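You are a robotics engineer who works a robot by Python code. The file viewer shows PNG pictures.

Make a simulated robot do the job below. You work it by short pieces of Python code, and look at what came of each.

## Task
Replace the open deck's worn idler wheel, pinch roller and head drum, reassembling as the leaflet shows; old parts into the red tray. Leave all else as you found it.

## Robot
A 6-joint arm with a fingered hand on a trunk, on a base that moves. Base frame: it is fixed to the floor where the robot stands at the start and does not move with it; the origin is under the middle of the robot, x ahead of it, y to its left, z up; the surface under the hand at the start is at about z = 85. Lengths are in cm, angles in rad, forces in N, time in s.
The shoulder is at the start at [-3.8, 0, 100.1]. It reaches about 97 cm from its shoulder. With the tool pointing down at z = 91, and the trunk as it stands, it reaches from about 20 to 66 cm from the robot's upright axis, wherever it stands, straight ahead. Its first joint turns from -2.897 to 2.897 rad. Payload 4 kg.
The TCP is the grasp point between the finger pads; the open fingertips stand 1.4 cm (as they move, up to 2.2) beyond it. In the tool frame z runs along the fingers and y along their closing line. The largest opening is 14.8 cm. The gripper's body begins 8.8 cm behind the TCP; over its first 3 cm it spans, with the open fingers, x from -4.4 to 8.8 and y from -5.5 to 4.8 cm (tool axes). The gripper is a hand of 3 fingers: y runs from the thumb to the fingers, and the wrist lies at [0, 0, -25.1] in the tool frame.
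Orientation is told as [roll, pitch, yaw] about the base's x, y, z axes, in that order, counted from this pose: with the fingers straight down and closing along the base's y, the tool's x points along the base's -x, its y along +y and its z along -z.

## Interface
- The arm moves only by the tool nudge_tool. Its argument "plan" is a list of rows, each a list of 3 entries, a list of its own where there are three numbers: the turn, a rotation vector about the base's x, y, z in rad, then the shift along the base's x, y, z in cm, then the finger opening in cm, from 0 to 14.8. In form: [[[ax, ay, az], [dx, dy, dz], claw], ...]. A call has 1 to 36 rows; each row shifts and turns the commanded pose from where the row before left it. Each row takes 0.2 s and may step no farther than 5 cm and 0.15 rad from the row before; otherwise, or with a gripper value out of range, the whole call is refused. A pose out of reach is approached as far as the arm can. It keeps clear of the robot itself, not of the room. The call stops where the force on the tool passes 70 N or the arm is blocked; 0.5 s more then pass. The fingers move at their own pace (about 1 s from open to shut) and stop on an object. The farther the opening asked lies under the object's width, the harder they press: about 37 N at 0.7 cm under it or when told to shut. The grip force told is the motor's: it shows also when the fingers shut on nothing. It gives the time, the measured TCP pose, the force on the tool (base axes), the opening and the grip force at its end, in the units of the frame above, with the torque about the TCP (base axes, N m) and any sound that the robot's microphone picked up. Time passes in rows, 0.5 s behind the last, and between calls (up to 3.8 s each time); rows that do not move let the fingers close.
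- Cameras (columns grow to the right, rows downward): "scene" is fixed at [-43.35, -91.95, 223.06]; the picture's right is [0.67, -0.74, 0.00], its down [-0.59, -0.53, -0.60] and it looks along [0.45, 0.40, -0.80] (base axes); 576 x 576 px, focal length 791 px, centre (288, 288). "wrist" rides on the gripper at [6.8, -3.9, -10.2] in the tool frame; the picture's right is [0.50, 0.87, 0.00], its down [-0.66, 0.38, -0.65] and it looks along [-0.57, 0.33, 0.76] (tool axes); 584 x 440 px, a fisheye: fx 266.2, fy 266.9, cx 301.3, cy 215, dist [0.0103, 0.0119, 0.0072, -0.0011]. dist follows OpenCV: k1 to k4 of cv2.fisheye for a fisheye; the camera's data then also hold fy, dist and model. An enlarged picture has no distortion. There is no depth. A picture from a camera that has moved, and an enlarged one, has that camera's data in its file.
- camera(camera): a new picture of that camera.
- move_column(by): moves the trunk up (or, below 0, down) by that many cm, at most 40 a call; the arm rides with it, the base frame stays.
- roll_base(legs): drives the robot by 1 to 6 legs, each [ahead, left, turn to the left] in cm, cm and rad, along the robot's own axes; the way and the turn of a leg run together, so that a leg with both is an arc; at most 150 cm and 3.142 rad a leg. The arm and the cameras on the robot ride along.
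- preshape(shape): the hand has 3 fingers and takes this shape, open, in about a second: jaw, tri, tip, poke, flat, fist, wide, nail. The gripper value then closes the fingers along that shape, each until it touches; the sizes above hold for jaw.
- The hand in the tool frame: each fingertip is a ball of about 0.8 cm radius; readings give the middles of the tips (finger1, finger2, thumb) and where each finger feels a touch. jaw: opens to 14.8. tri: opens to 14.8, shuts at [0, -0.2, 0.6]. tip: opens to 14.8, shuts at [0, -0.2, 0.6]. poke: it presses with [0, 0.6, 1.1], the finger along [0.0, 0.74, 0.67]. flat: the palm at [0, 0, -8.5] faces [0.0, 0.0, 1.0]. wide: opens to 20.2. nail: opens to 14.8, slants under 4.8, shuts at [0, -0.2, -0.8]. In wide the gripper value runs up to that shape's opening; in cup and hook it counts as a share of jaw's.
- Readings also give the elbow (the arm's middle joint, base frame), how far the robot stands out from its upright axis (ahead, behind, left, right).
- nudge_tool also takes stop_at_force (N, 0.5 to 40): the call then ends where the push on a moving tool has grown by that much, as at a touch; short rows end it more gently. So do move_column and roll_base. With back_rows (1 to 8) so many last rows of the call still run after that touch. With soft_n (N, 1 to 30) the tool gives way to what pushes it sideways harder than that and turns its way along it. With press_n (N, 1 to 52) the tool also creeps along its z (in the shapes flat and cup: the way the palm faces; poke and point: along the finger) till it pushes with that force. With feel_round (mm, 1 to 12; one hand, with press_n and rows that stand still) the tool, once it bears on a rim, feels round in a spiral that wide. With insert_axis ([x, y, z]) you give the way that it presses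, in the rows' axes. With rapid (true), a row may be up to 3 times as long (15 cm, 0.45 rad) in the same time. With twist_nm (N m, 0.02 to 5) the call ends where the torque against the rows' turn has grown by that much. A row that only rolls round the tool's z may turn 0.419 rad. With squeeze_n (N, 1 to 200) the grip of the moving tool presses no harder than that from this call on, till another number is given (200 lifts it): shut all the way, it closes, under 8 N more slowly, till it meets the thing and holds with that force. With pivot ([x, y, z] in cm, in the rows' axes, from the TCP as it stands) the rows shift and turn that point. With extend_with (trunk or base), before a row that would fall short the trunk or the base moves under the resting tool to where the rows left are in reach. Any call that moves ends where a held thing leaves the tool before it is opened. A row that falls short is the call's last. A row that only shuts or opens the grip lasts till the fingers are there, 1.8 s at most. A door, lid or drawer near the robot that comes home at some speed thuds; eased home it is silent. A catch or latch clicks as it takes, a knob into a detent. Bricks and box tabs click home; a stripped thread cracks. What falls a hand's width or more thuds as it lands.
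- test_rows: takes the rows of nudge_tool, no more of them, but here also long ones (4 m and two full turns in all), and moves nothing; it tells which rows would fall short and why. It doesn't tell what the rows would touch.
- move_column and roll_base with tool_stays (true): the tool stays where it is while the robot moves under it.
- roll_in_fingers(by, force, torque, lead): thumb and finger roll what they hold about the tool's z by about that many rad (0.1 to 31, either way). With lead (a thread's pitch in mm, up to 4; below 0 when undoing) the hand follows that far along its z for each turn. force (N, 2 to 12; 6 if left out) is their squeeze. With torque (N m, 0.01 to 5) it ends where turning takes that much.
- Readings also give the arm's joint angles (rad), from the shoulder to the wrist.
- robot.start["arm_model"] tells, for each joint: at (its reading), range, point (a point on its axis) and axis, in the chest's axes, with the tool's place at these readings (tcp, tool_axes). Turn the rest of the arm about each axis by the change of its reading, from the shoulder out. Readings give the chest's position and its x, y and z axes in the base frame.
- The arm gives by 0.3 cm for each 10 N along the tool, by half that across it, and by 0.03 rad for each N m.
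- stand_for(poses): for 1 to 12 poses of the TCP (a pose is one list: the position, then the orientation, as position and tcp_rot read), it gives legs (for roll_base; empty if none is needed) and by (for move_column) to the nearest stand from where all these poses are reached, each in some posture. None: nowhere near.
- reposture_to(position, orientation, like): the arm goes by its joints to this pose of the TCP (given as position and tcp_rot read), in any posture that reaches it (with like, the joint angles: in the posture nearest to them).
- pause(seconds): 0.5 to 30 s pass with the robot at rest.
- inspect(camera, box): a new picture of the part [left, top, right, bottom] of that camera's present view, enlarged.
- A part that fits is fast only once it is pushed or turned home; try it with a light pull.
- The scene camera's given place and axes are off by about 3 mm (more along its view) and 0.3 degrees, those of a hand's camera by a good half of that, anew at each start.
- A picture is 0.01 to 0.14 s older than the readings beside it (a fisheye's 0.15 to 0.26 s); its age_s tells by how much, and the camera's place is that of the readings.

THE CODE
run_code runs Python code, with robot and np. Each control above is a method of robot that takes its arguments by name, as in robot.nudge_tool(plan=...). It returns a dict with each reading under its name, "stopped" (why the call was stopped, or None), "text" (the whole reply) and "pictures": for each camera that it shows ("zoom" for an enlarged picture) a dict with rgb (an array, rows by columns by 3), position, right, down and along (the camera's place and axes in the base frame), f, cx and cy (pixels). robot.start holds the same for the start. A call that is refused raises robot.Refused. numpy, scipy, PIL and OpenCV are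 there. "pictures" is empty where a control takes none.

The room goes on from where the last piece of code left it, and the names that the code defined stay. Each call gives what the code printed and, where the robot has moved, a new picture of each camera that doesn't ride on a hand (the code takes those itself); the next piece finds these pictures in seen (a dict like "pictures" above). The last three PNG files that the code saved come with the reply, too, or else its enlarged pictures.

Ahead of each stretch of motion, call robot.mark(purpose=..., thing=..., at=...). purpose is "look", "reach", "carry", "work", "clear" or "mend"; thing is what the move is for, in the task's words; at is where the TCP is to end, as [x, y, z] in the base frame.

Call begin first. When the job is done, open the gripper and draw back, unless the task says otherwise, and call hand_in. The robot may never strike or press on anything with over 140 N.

Request:
begin()

```text
The code runs in /workdir/runs/start0.
t: 0.0
position: [39.5, -5.05, 103.11]
tcp_rot: [0.0, 0.001, 0.001]
ft_force: [-1.1, 0.1, -0.2]
ft_torque: [0.03, -0.06, -0.04]
grip_width: 14.8
grasp_force: 0.0
shape: jaw
fingertips: [[7.05, 4.03, 0.55], [-7.09, 4.1, 0.62], [-0.11, -8.21, 0.6]]
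joint angles: [0.134, -0.033, 0.0, 1.756, 0.028, 1.223, -1.712]
elbow: [6.21, -0.37, 136.33]
trunk travel left (down, up): [-15.0, 16.7]
robot x, y, heading: [0.12, 0.08, 0.001]
stands out: [47.8, 31.6, 34.5, 26.0]
chest position: [-6.7, 0.02, 100.63]
chest axes: [[0.9806, 0.0, -0.196], [0.0, 1.0, 0.0], [0.196, 0.0, 0.9806]]
at 0 s; pictures: scene
```

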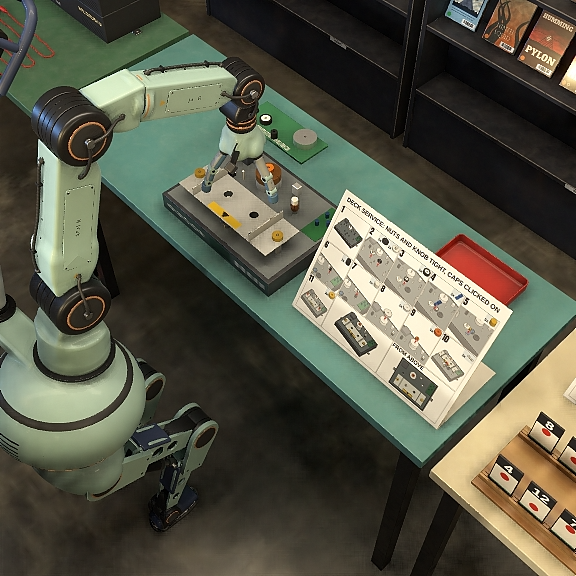

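```python
from PIL import Image
import cv2, json
def save(p,name,scale=1):
    im=Image.fromarray(p['rgb'] if isinstance(p,dict) else p)
    if scale!=1: im=im.resize((int(im.width*scale),int(im.height*scale)),Image.LANCZOS)
    im.save(name)
print(robot.start.keys())
print({k:v for k,v in robot.start['pictures']['scene'].items() if k!='rgb'})
a=robot.inspect(camera='scene',box=[285,185,520,435]); save(a['pictures']['zoom'],'a.png')
print(a['text']); print(a['pictures']['zoom']['rgb'].shape)
b=robot.inspect(camera='scene',box=[155,100,355,300]); save(b['pictures']['zoom'],'b.png')
c=robot.camera(camera='wrist'); save(c['pictures']['wrist'],'c.png',2)
print({k:v for k,v in c['pictures']['wrist'].items() if k!='rgb'})
print(robot.start['arm_model'])
```

```text
dict_keys(['stopped', 'text', 't', 'position', 'tcp_rot', 'ft_force', 'ft_torque', 'grip_width', 'grasp_force', 'shape', 'fingertips', 'joint angles', 'elbow', 'trunk travel left (down, up)', 'robot x, y, heading', 'stands out', 'chest position', 'chest axes', 'pictures', 'arm_model'])
{'position': array([-43.35, -91.95, 223.06]), 'right': array([ 0.6695, -0.7428,  0.    ]), 'down': array([-0.5924, -0.534 , -0.6033]), 'along': array([ 0.4481,  0.4039, -0.7975]), 'f': 791.3, 'cx': 288.0, 'cy': 288.0, 'age_s': 0.136}
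2.30 times; it has an f, cx and cy of its own
(576, 576, 3)
{'position': array([ 32.89,  -8.88, 113.42]), 'right': array([-0.4983,  0.867 , -0.0011]), 'down': array([0.6554, 0.3776, 0.6542]), 'along': array([ 0.5676,  0.3253, -0.7563]), 'f': 266.2, 'cx': 301.3, 'cy': 215.0, 'fy': 266.9, 'dist': array([ 0.0103,  0.0119,  0.0072, -0.0011]), 'model': 'fisheye', 'age_s': 0.208}
{'at': [0.13387, -0.03299, 0.0, 1.75493, 0.02775, 1.224, -1.71147], 'range': [[-2.86234, 2.86234], [-1.46608, 2.05949], [0.0, 0.0], [0.03491, 2.56563], [-2.86234, 2.86234], [-2.00713, 2.00713], [-3.00197, 3.00197]], 'point': [[3.0, 0.0, -16.75], [3.0, 0.0, 0.0], [2.63, 0.05, 11.23], [5.54, -0.34, 37.54], [16.95, -1.88, 39.64], [39.97, -4.98, 36.1], [41.35, -4.98, 29.23]], 'axis': [[0.0, 0.0, -1.0], [0.1334, 0.9911, 0.0], [0.0, 0.0, 0.0], [0.1334, 0.9911, 0.0], [0.9798, -0.1319, -0.1506], [0.1375, 0.9901, 0.0274], [0.1961, -0.0001, -0.9806]], 'slides': [False, False, False, False, False, False, False], 'tcp': [44.89, -4.98, 11.52], 'tool_axes': [[-0.9806, 0.0, -0.1961], [0.0, 1.0, -0.0001], [0.1961, -0.0001, -0.9806]]}
at 0 s; pictures: a.png, b.png, c.png
```

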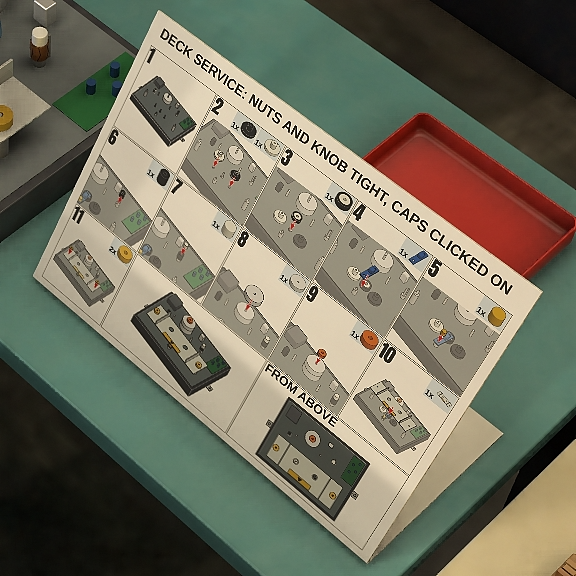

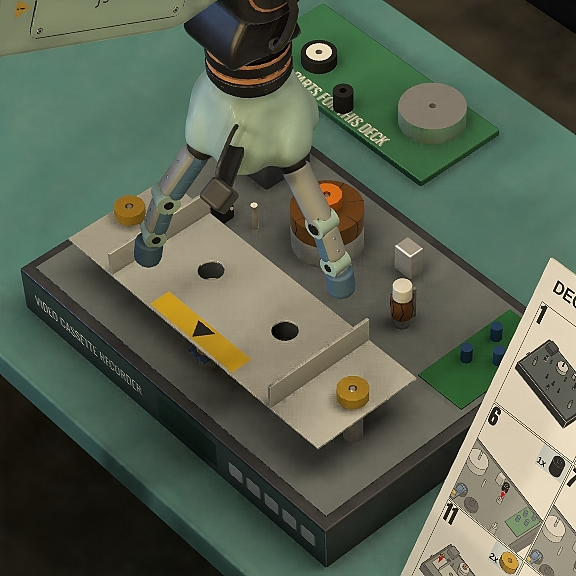

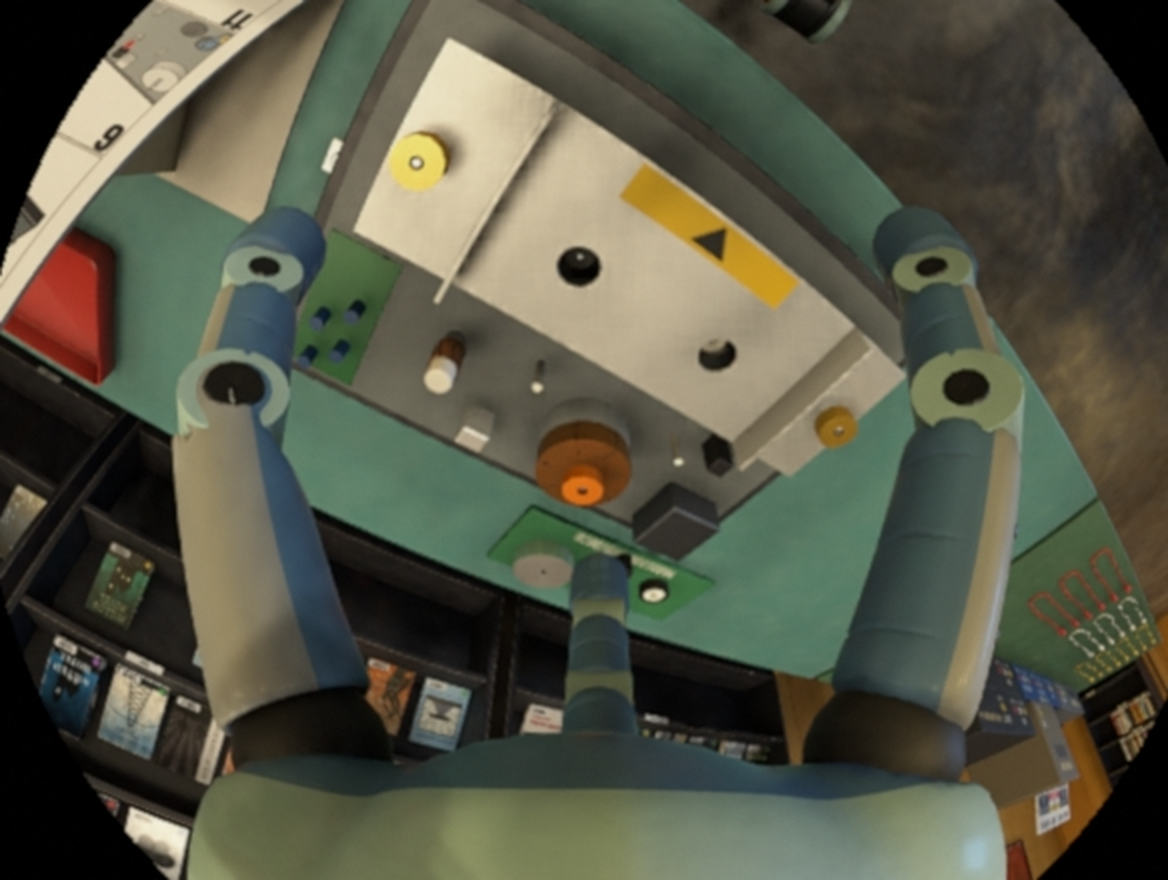

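```python
def zoom(cam,box):
    return robot.inspect(camera=cam,box=list(map(float,box)))['pictures']['zoom']
def ray(p,u,v):
    x=(u-p['cx'])/p['f']; y=(v-p['cy'])/p.get('fy',p['f'])
    if p.get('model')=='fisheye':
        td=np.hypot(x,y); k=p['dist']; t=td
        for _ in range(20):
            t=td/(1+k[0]*t**2+k[1]*t**4+k[2]*t**6+k[3]*t**8)
        s=np.sin(t)/max(td,1e-9)
        d=p['right']*x*s+p['down']*y*s+p['along']*np.cos(t)
    else:
        d=p['right']*x+p['down']*y+p['along']
    return d/np.linalg.norm(d)
def onz(p,u,v,z):
    d=ray(p,u,v); return p['position']+d*(z-p['position'][2])/d[2]
def proj(p,P):
    P=np.asarray(P,float)
    q=P-p['position']; x=q@p['right']; y=q@p['down']; z=q@p['along']
    if p.get('model')=='fisheye':
        r=np.hypot(x,y); t=np.arctan2(r,z); k=p['dist']
        td=t*(1+k[0]*t**2+k[1]*t**4+k[2]*t**6+k[3]*t**8)
        return np.stack([p['cx']+p['f']*td*x/r,p['cy']+p['fy']*td*y/r],-1)
    return np.stack([p['cx']+p['f']*x/z,p['cy']+p.get('fy',p['f'])*y/z],-1)
def tri(obs):
    A=np.zeros((3,3));b=np.zeros(3)
    for p,u,v in obs:
        d=ray(p,u,v);M=np.eye(3)-np.outer(d,d);A+=M;b+=M@p['position']
    X=np.linalg.solve(A,b)
    return X,[float(np.linalg.norm(np.cross(X-p['position'],ray(p,u,v)))) for p,u,v in obs]
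S0=robot.start['pictures']['scene']
# leaflet rectification using corners from picture a
pa=a['pictures']['zoom']
cor=[(159,10),(542,292),(368,563),(33,275)]
cs=np.array([proj(S0,pa['position']+100*ray(pa,*c)) for c in cor])
print(cs)
W,H=2400,1720
Hm=cv2.getPerspectiveTransform(np.float32([[0,0],[W,0],[W,H],[0,H]]),np.float32(cs))
gx,gy=np.meshgrid(np.arange(W),np.arange(H))
g=cv2.perspectiveTransform(np.stack([gx,gy],-1).reshape(-1,1,2).astype(np.float32),Hm).reshape(H,W,2)
D=S0['along']+((g[...,0:1]-288)/S0['f'])*S0['right']+((g[...,1:2]-288)/S0['f'])*S0['down']
out=np.zeros((H,W,3));wt=np.zeros((H,W,1))
for x0 in range(280,520,70):
  for y0 in range(180,440,70):
    m=(g[...,0]>x0)&(g[...,0]<x0+90)&(g[...,1]>y0)&(g[...,1]<y0+90)
    if m.sum()==0: continue
    z=zoom('scene',[x0,y0,x0+90,y0+90])
    uv=proj(z,S0['position']+100*D).astype(np.float32)
    im=cv2.remap(z['rgb'],uv[...,0],uv[...,1],cv2.INTER_CUBIC)
    w=np.clip(np.minimum(np.minimum(uv[...,0],575-uv[...,0]),np.minimum(uv[...,1],575-uv[...,1])),0,None)[...,None]**2
    out+=im*w;wt+=w
leaf=(out/np.maximum(wt,1e-6)).astype(np.uint8)
save(leaf[100:620,0:1450],'a.png');save(leaf[100:620,950:],'b.png');save(leaf,'c.png',0.7)
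```

```text
[[346.49615183 189.32803052]
 [512.74785906 311.75078137]
 [437.22589974 429.38824356]
 [291.80939541 304.36144558]]
Traceback (most recent call last):
  File "code2", line 46, in <module>
    z=zoom('scene',[x0,y0,x0+90,y0+90])
  File "code2", line 2, in zoom
    return robot.inspect(camera=cam,box=list(map(float,box)))['pictures']['zoom']
           ~~~~~~~~~~~~~^^^^^^^^^^^^^^^^^^^^^^^^^^^^^^^^^^^^^
Refused: 580.0 is not a number from 0 to 576
at 0 s; pictures: 013_zoom.png, 014_zoom.png, 015_zoom.png
```

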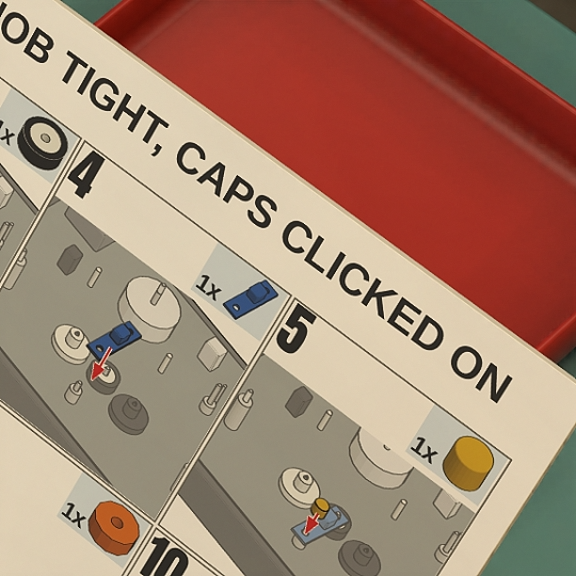

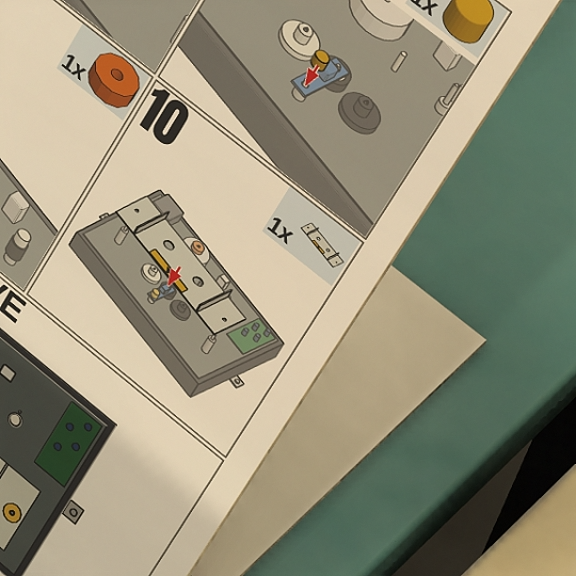

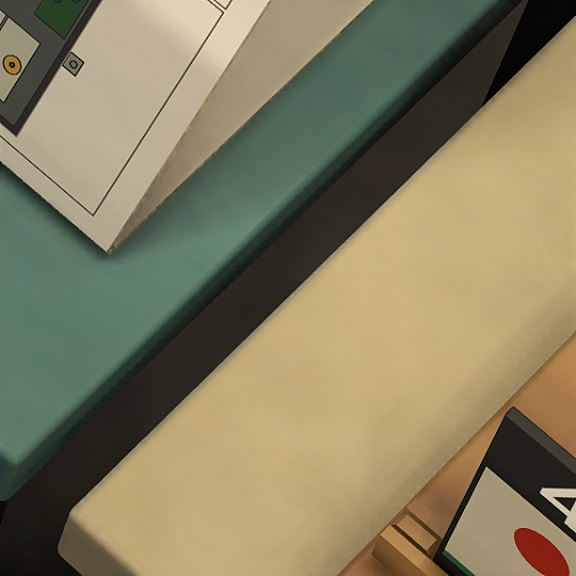

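```python
out=np.zeros((H,W,3));wt=np.zeros((H,W,1))
for x0 in range(280,480,64):
  for y0 in range(180,400,64):
    m=(g[...,0]>x0)&(g[...,0]<x0+90)&(g[...,1]>y0)&(g[...,1]<y0+90)
    if m.sum()==0: continue
    z=zoom('scene',[x0,y0,x0+90,y0+90])
    uv=proj(z,S0['position']+100*D).astype(np.float32)
    im=cv2.remap(z['rgb'],uv[...,0],uv[...,1],cv2.INTER_CUBIC)
    w=np.clip(np.minimum(np.minimum(uv[...,0],575-uv[...,0]),np.minimum(uv[...,1],575-uv[...,1])),0,None)[...,None]**2
    out+=im*w;wt+=w
leaf=(out/np.maximum(wt,1e-6)).astype(np.uint8)
save(leaf[160:1150,0:1450],'a.png');save(leaf[160:1150,950:],'b.png');save(leaf[1080:,:],'c.png',0.8)
```

```text
at 0 s; pictures: a.png, b.png, c.png
```

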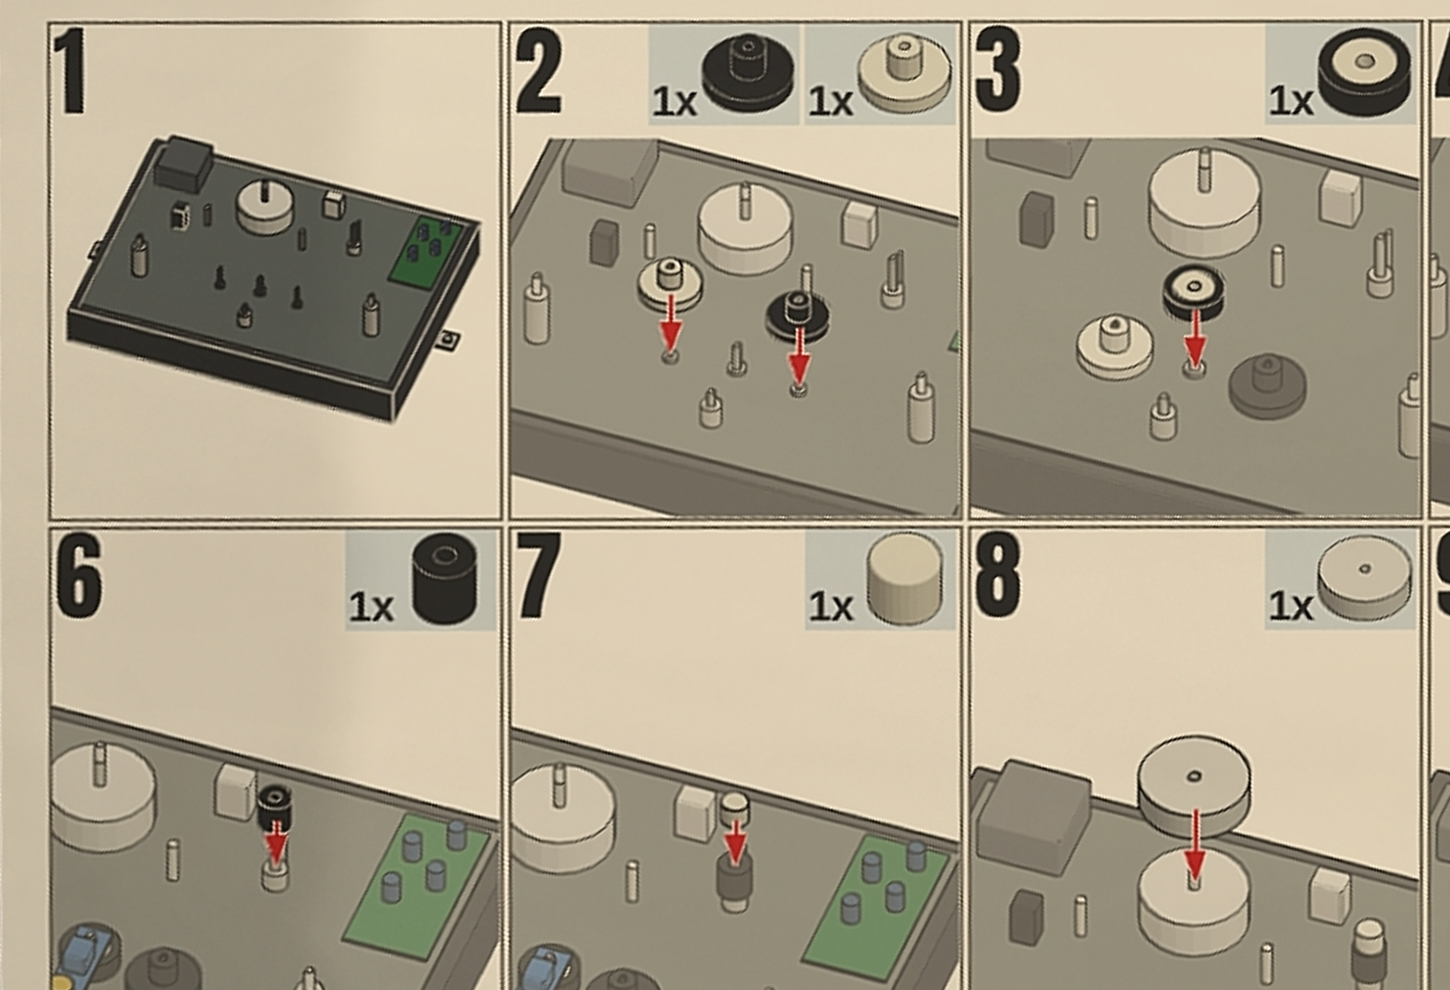

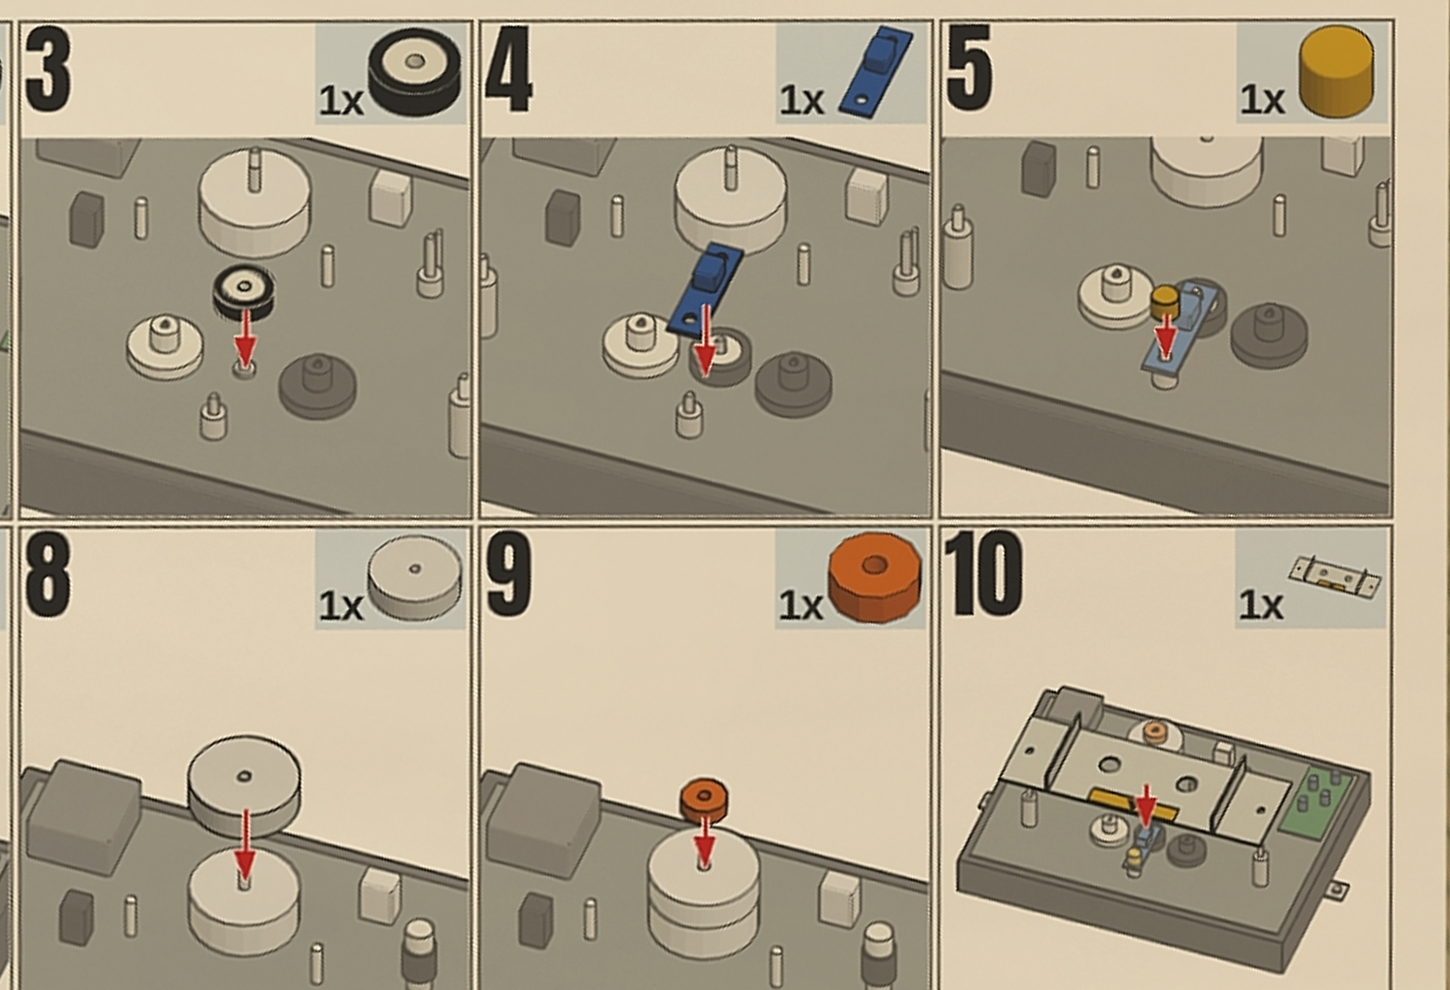

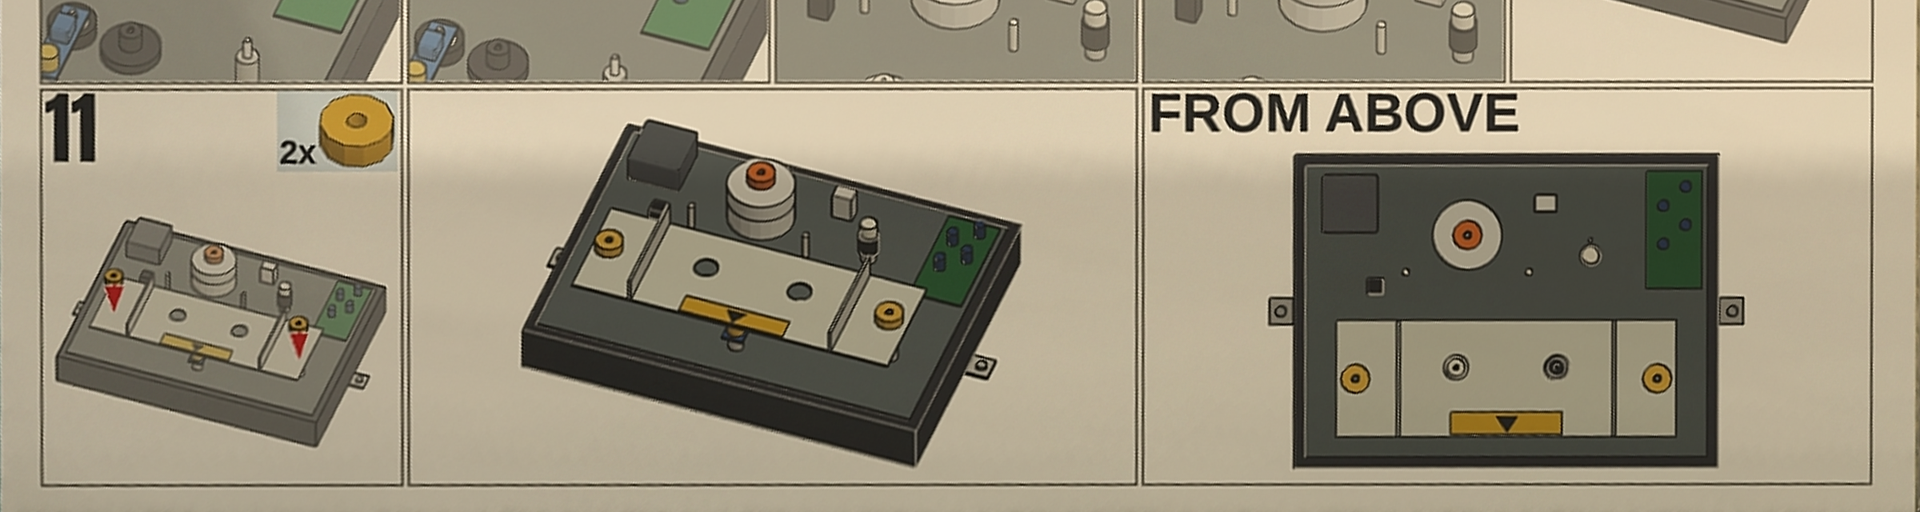

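```python
def mosaic(cam,box,scale=6,tile=96):
    # pinhole mosaic (scene)
    p=S0
    x0,y0,x1,y1=box
    W=int((x1-x0)*scale);H=int((y1-y0)*scale)
    q=dict(position=p['position'],right=p['right'],down=p['down'],along=p['along'],f=p['f']*scale,cx=(p['cx']-x0)*scale,cy=(p['cy']-y0)*scale)
    gx,gy=np.meshgrid(np.arange(W),np.arange(H))
    D=q['along']+((gx[...,None]-q['cx'])/q['f'])*q['right']+((gy[...,None]-q['cy'])/q['f'])*q['down']
    out=np.zeros((H,W,3));wt=np.zeros((H,W,1))
    nx=int(np.ceil((x1-x0+4-tile)/(tile-14)))+1;ny=int(np.ceil((y1-y0+4-tile)/(tile-14)))+1
    for xa in np.linspace(x0-2,max(x1+2-tile,x0-2),max(nx,1)):
        for ya in np.linspace(y0-2,max(y1+2-tile,y0-2),max(ny,1)):
            z=zoom('scene',[xa,ya,xa+tile,ya+tile])
            uv=proj(z,p['position']+100*D).astype(np.float32)
            im=cv2.remap(z['rgb'],uv[...,0],uv[...,1],cv2.INTER_CUBIC)
            w=np.clip(np.minimum(np.minimum(uv[...,0],575-uv[...,0]),np.minimum(uv[...,1],575-uv[...,1])),0,None)[...,None]**2
            out+=im*w;wt+=w
    q['rgb']=np.clip(out/np.maximum(wt,1e-6),0,255).astype(np.uint8)
    return q
M0=mosaic('scene',[155,95,345,300],7,90); save(M0,'a.png')
W0=c['pictures']['wrist']
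W0a=zoom('wrist',[160,10,330,210]);save(W0a,'b.png',2)
W0b=zoom('wrist',[230,140,460,320]);save(W0b,'c.png',2)
print({k:v for k,v in W0a.items() if k!='rgb'},W0a['rgb'].shape)
print({k:v for k,v in z.items() if k!='rgb'})
```

```text
{'position': array([ 32.89,  -8.88, 113.42]), 'right': array([-0.4983,  0.867 , -0.0011]), 'down': array([0.6554, 0.3776, 0.6542]), 'along': array([ 0.5676,  0.3253, -0.7563]), 'f': 556.3, 'cx': 459.9, 'cy': 594.3, 'age_s': 0.208} (584, 584, 3)
{'position': array([-43.35, -91.95, 223.06]), 'right': array([ 0.6695, -0.7428,  0.    ]), 'down': array([-0.5924, -0.534 , -0.6033]), 'along': array([ 0.4481,  0.4039, -0.7975]), 'f': 5064.2, 'cx': -1177.6, 'cy': -537.6, 'age_s': 0.136}
at 0 s; pictures: a.png, b.png, c.png
```

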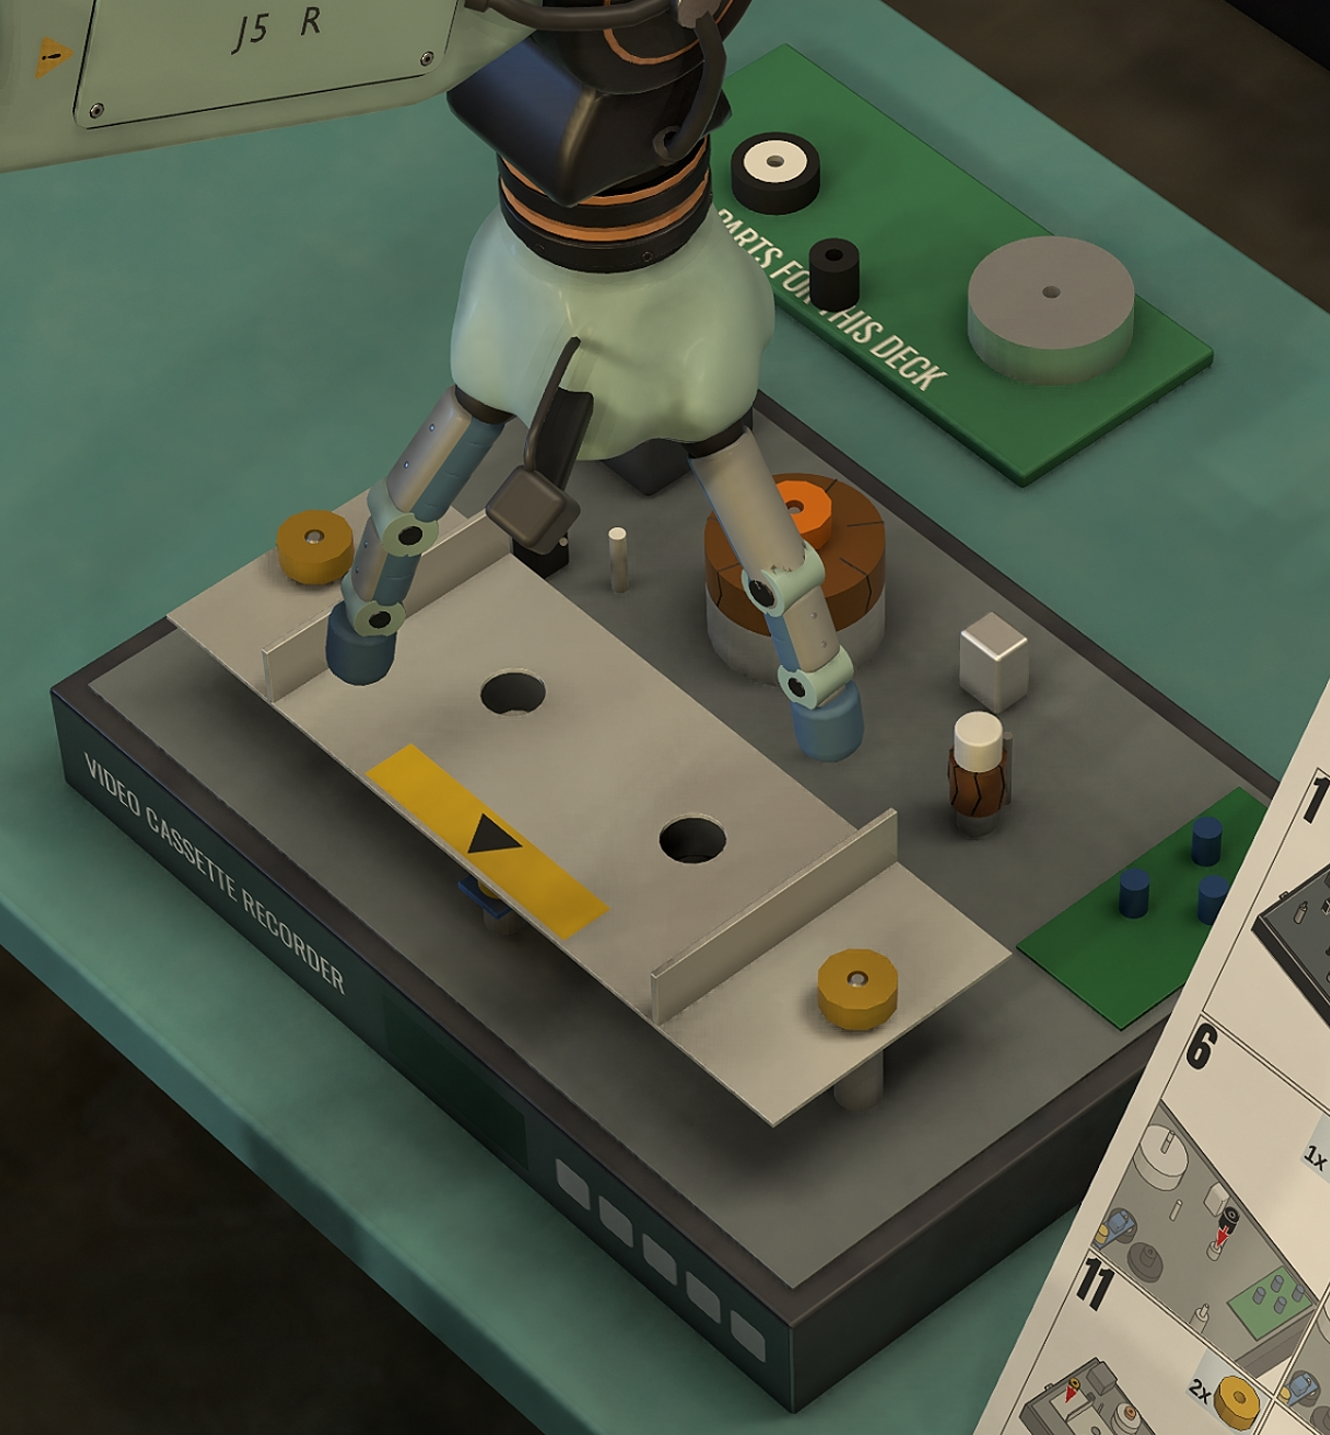

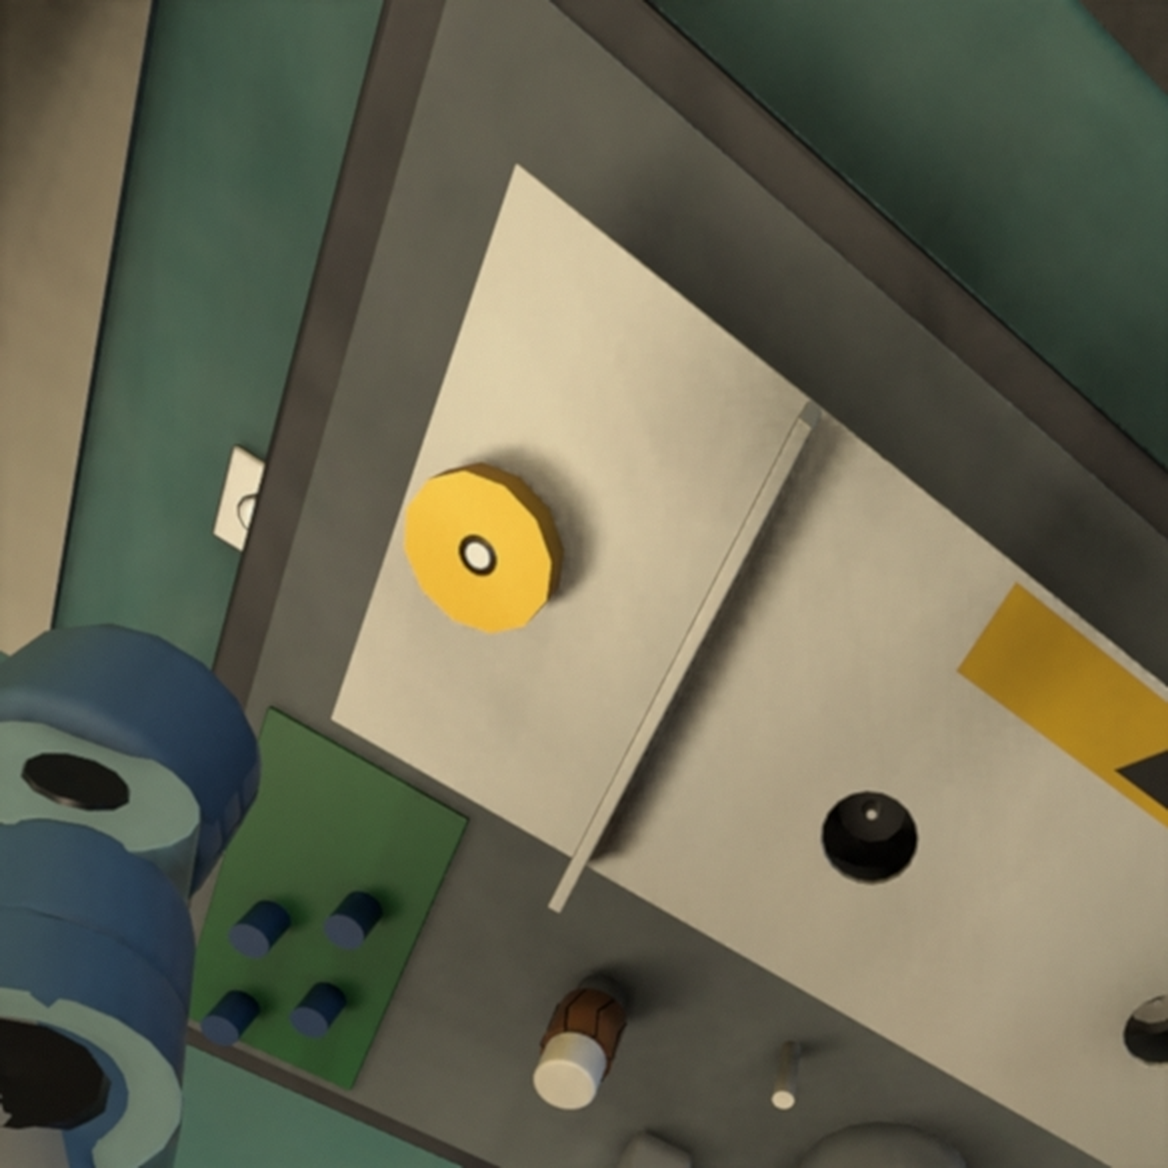

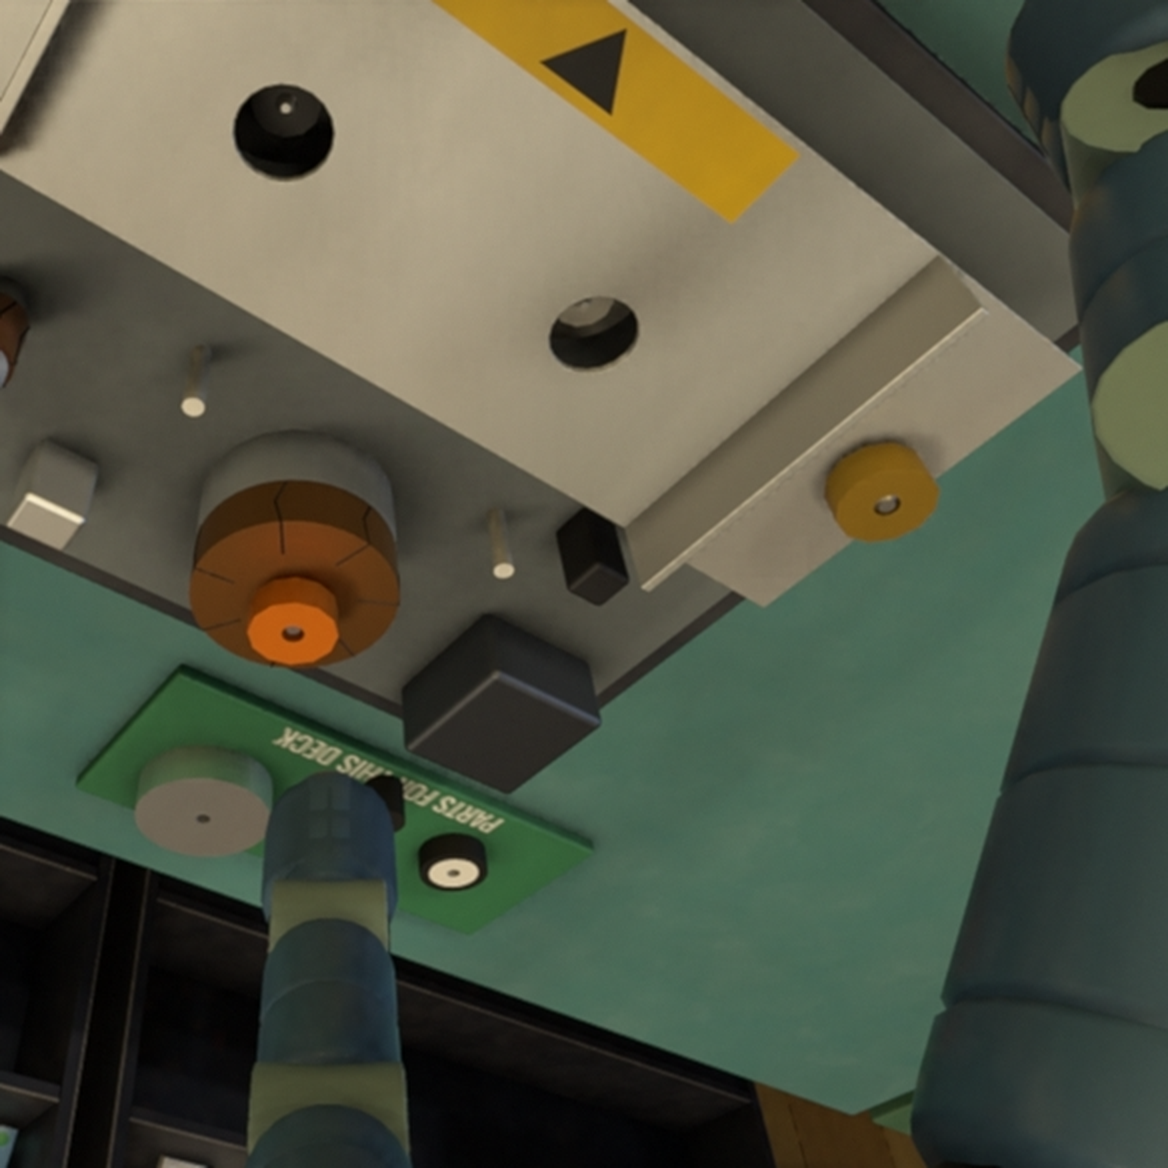

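```python
np.set_printoptions(precision=2,suppress=True,linewidth=150)
def h(p,u,v,s=2): return (p,(u+0.5)/s-0.5,(v+0.5)/s-0.5)
pts={
'nutR':[(M0,857,980),h(W0a,477,555)],
'nutL':[(M0,314,537),h(W0b,887,504)],
'knob':[(M0,795,509),h(W0b,293,632)],
'capW':[(M0,978,730),h(W0a,567,1078)],
'plateFR':[(M0,773,1123),h(W0a,516,164)],
'plateBR':[(M0,1011,957),h(W0a,331,718)],
'plateFL':[(M0,167,616),h(W0b,1081,368)],
'ribR_F_top':[(M0,654,975),h(W0a,804,424)],
'ribR_B_top':[(M0,893,810),h(W0a,555,909)],
'ribL_F_top':[(M0,265,651),h(W0b,984,311)],
'holeR':[(M0,692,839),h(W0b,283,131)],
'holeL':[(M0,513,691),h(W0b,594,332)],
'pinL':[(M0,617,533),h(W0b,503,570)],
'newdrum':[(M0,1051,292),h(W0b,203,819)],
'newidler':[(M0,775,161),h(W0b,453,873)],
'matFR':[(M0,1023,477),h(W0b,183,668)],
'matBR':[(M0,1213,350),h(W0b,78,783)],
'pcbFL':[(M0,1017,944),h(W0a,467,820)],
'pcbFR':[(M0,1120,1028),h(W0a,270,708)],
'tri_tip':[(M0,469,853),h(W0b,626,29)],
}
P={}
for k,o in pts.items():
    X,e=tri(o);P[k]=X;print(k,X,np.round(e,2))
save(mosaic('scene',[60,20,576,470],2.5,200),'a.png')
```

```text
nutR [ 40.49 -13.49  90.9 ] [0.23 0.23]
nutL [43.61 14.75 89.22] [0.01 0.01]
knob [53.69  1.67 91.87] [0.06 0.06]
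capW [51.55 -8.54 90.06] [0.09 0.09]
plateFR [ 35.26 -14.72  89.45] [0.21 0.21]
plateBR [ 45.42 -15.61  89.52] [0.26 0.26]
plateFL [38.16 16.36 88.39] [0.03 0.03]
ribR_F_top [35.76 -9.21 91.76] [0.2 0.2]
ribR_B_top [ 45.79 -10.12  92.08] [0.19 0.19]
ribL_F_top [37.73 10.75 90.82] [0.08 0.08]
holeR [42.12 -4.71 89.65] [0.21 0.21]
holeL [43.07  4.4  89.28] [0.2 0.2]
pinL [48.37  4.77 92.6 ] [0.07 0.07]
newdrum [74.18  8.03 83.82] [0.02 0.02]
newidler [73.17 20.81 83.2 ] [0.18 0.18]
matFR [68.03  3.93 81.51] [0.02 0.02]
matBR [77.84  3.18 81.42] [0.04 0.04]
pcbFL [ 48.43 -13.21  85.71] [0.19 0.19]
pcbFR [ 48.05 -18.05  85.62] [0.22 0.22]
tri_tip [37.05  0.52 89.07] [0.18 0.18]
Traceback (most recent call last):
  File "code5", line 28, in <module>
    save(mosaic('scene',[60,20,576,470],2.5,200),'a.png')
         ~~~~~~^^^^^^^^^^^^^^^^^^^^^^^^^^^^^^^^^
  File "code4", line 13, in mosaic
    z=zoom('scene',[xa,ya,xa+tile,ya+tile])
  File "code2", line 2, in zoom
    return robot.inspect(camera=cam,box=list(map(float,box)))['pictures']['zoom']
           ~~~~~~~~~~~~~^^^^^^^^^^^^^^^^^^^^^^^^^^^^^^^^^^^^^
Refused: 578.0 is not a number from 0 to 576
at 0 s; pictures: 044_zoom.png, 045_zoom.png, 046_zoom.png
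```

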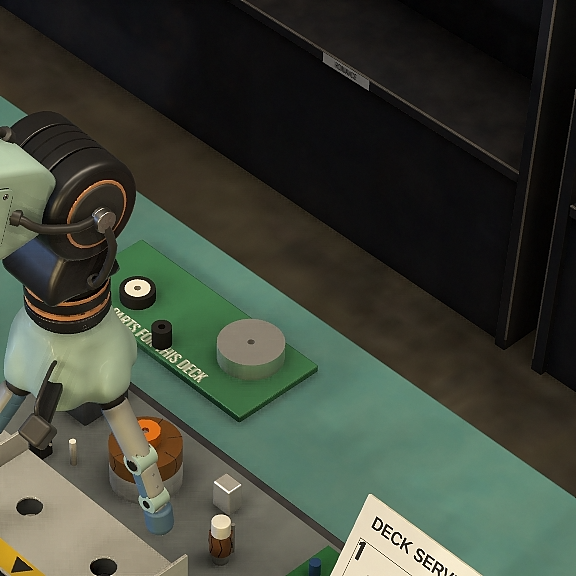

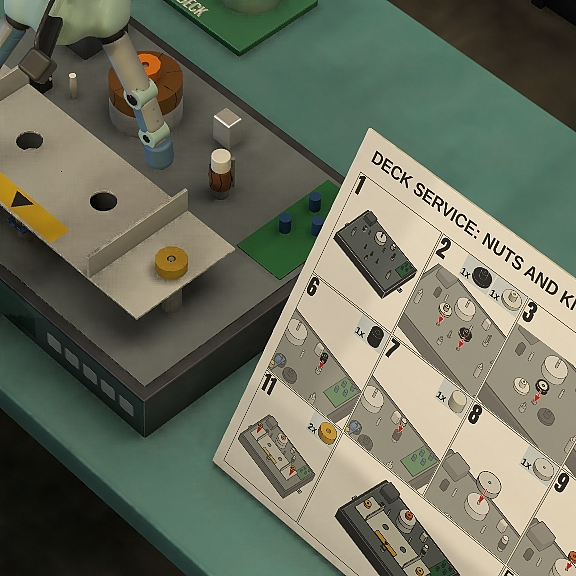

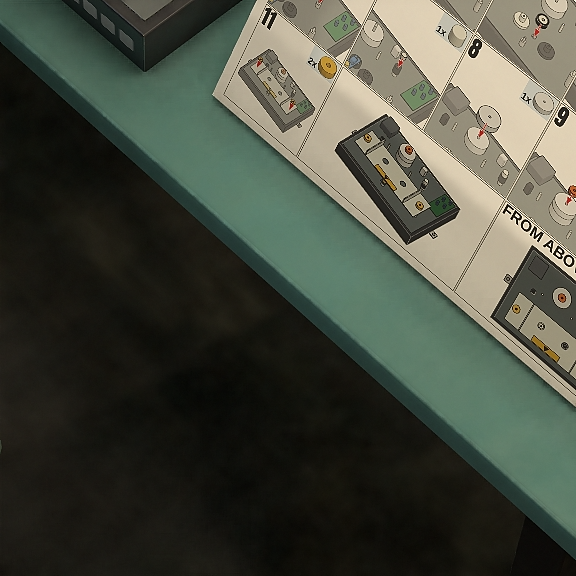

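```python
M1=mosaic('scene',[10,20,572,470],2.5,200);save(M1,'a.png')
for nm,pose in dict(nutR=[40.5,-13.5,90,0,0,0],drum=[74,8,83,0,0,0],idler=[73,21,83,0,0,0]).items():
    try:
        r=robot.stand_for(poses=[pose]);print(nm,r['text'])
    except Exception as e: print(nm,e)
for uv in [(457,234),(528,281),(505,306),(436,256),(292,305),(437,429),(496,373),(103,180),(419,464),(576,305),(192,34)]:
    print(uv,onz(S0,*uv,81),onz(S0,*uv,83.5))
```

```text
nutR legs: []
by: 0.0
drum legs: [[22.5, 0.0, 0.0]]
by: 0.0
idler legs: [[22.5, 7.5, 0.0]]
by: 0.0
(457, 234) [ 75.27 -39.04  81.  ] [ 73.18 -39.97  83.5 ]
(528, 281) [ 74.36 -59.07  81.  ] [ 72.29 -59.65  83.5 ]
(505, 306) [ 64.91 -59.02  81.  ] [ 63.01 -59.6   83.5 ]
(436, 256) [ 66.4  -39.29  81.  ] [ 64.47 -40.22  83.5 ]
(292, 305) [ 33.56 -23.82  81.  ] [ 32.2  -25.02  83.5 ]
(437, 429) [ 30.21 -65.44  81.  ] [ 28.91 -65.91  83.5 ]
(496, 373) [ 48.98 -67.03  81.  ] [ 47.36 -67.46  83.5 ]
(103, 180) [30.63 37.25 81.  ] [29.33 34.98 83.5 ]
(419, 464) [ 21.78 -67.22  81.  ] [ 20.64 -67.66  83.5 ]
(576, 305) [ 75.67 -70.55  81.  ] [ 73.58 -70.93  83.5 ]
(192, 34) [87.7 64.6 81. ] [85.39 61.84 83.5 ]
at 0 s; pictures: scene, a.png
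```

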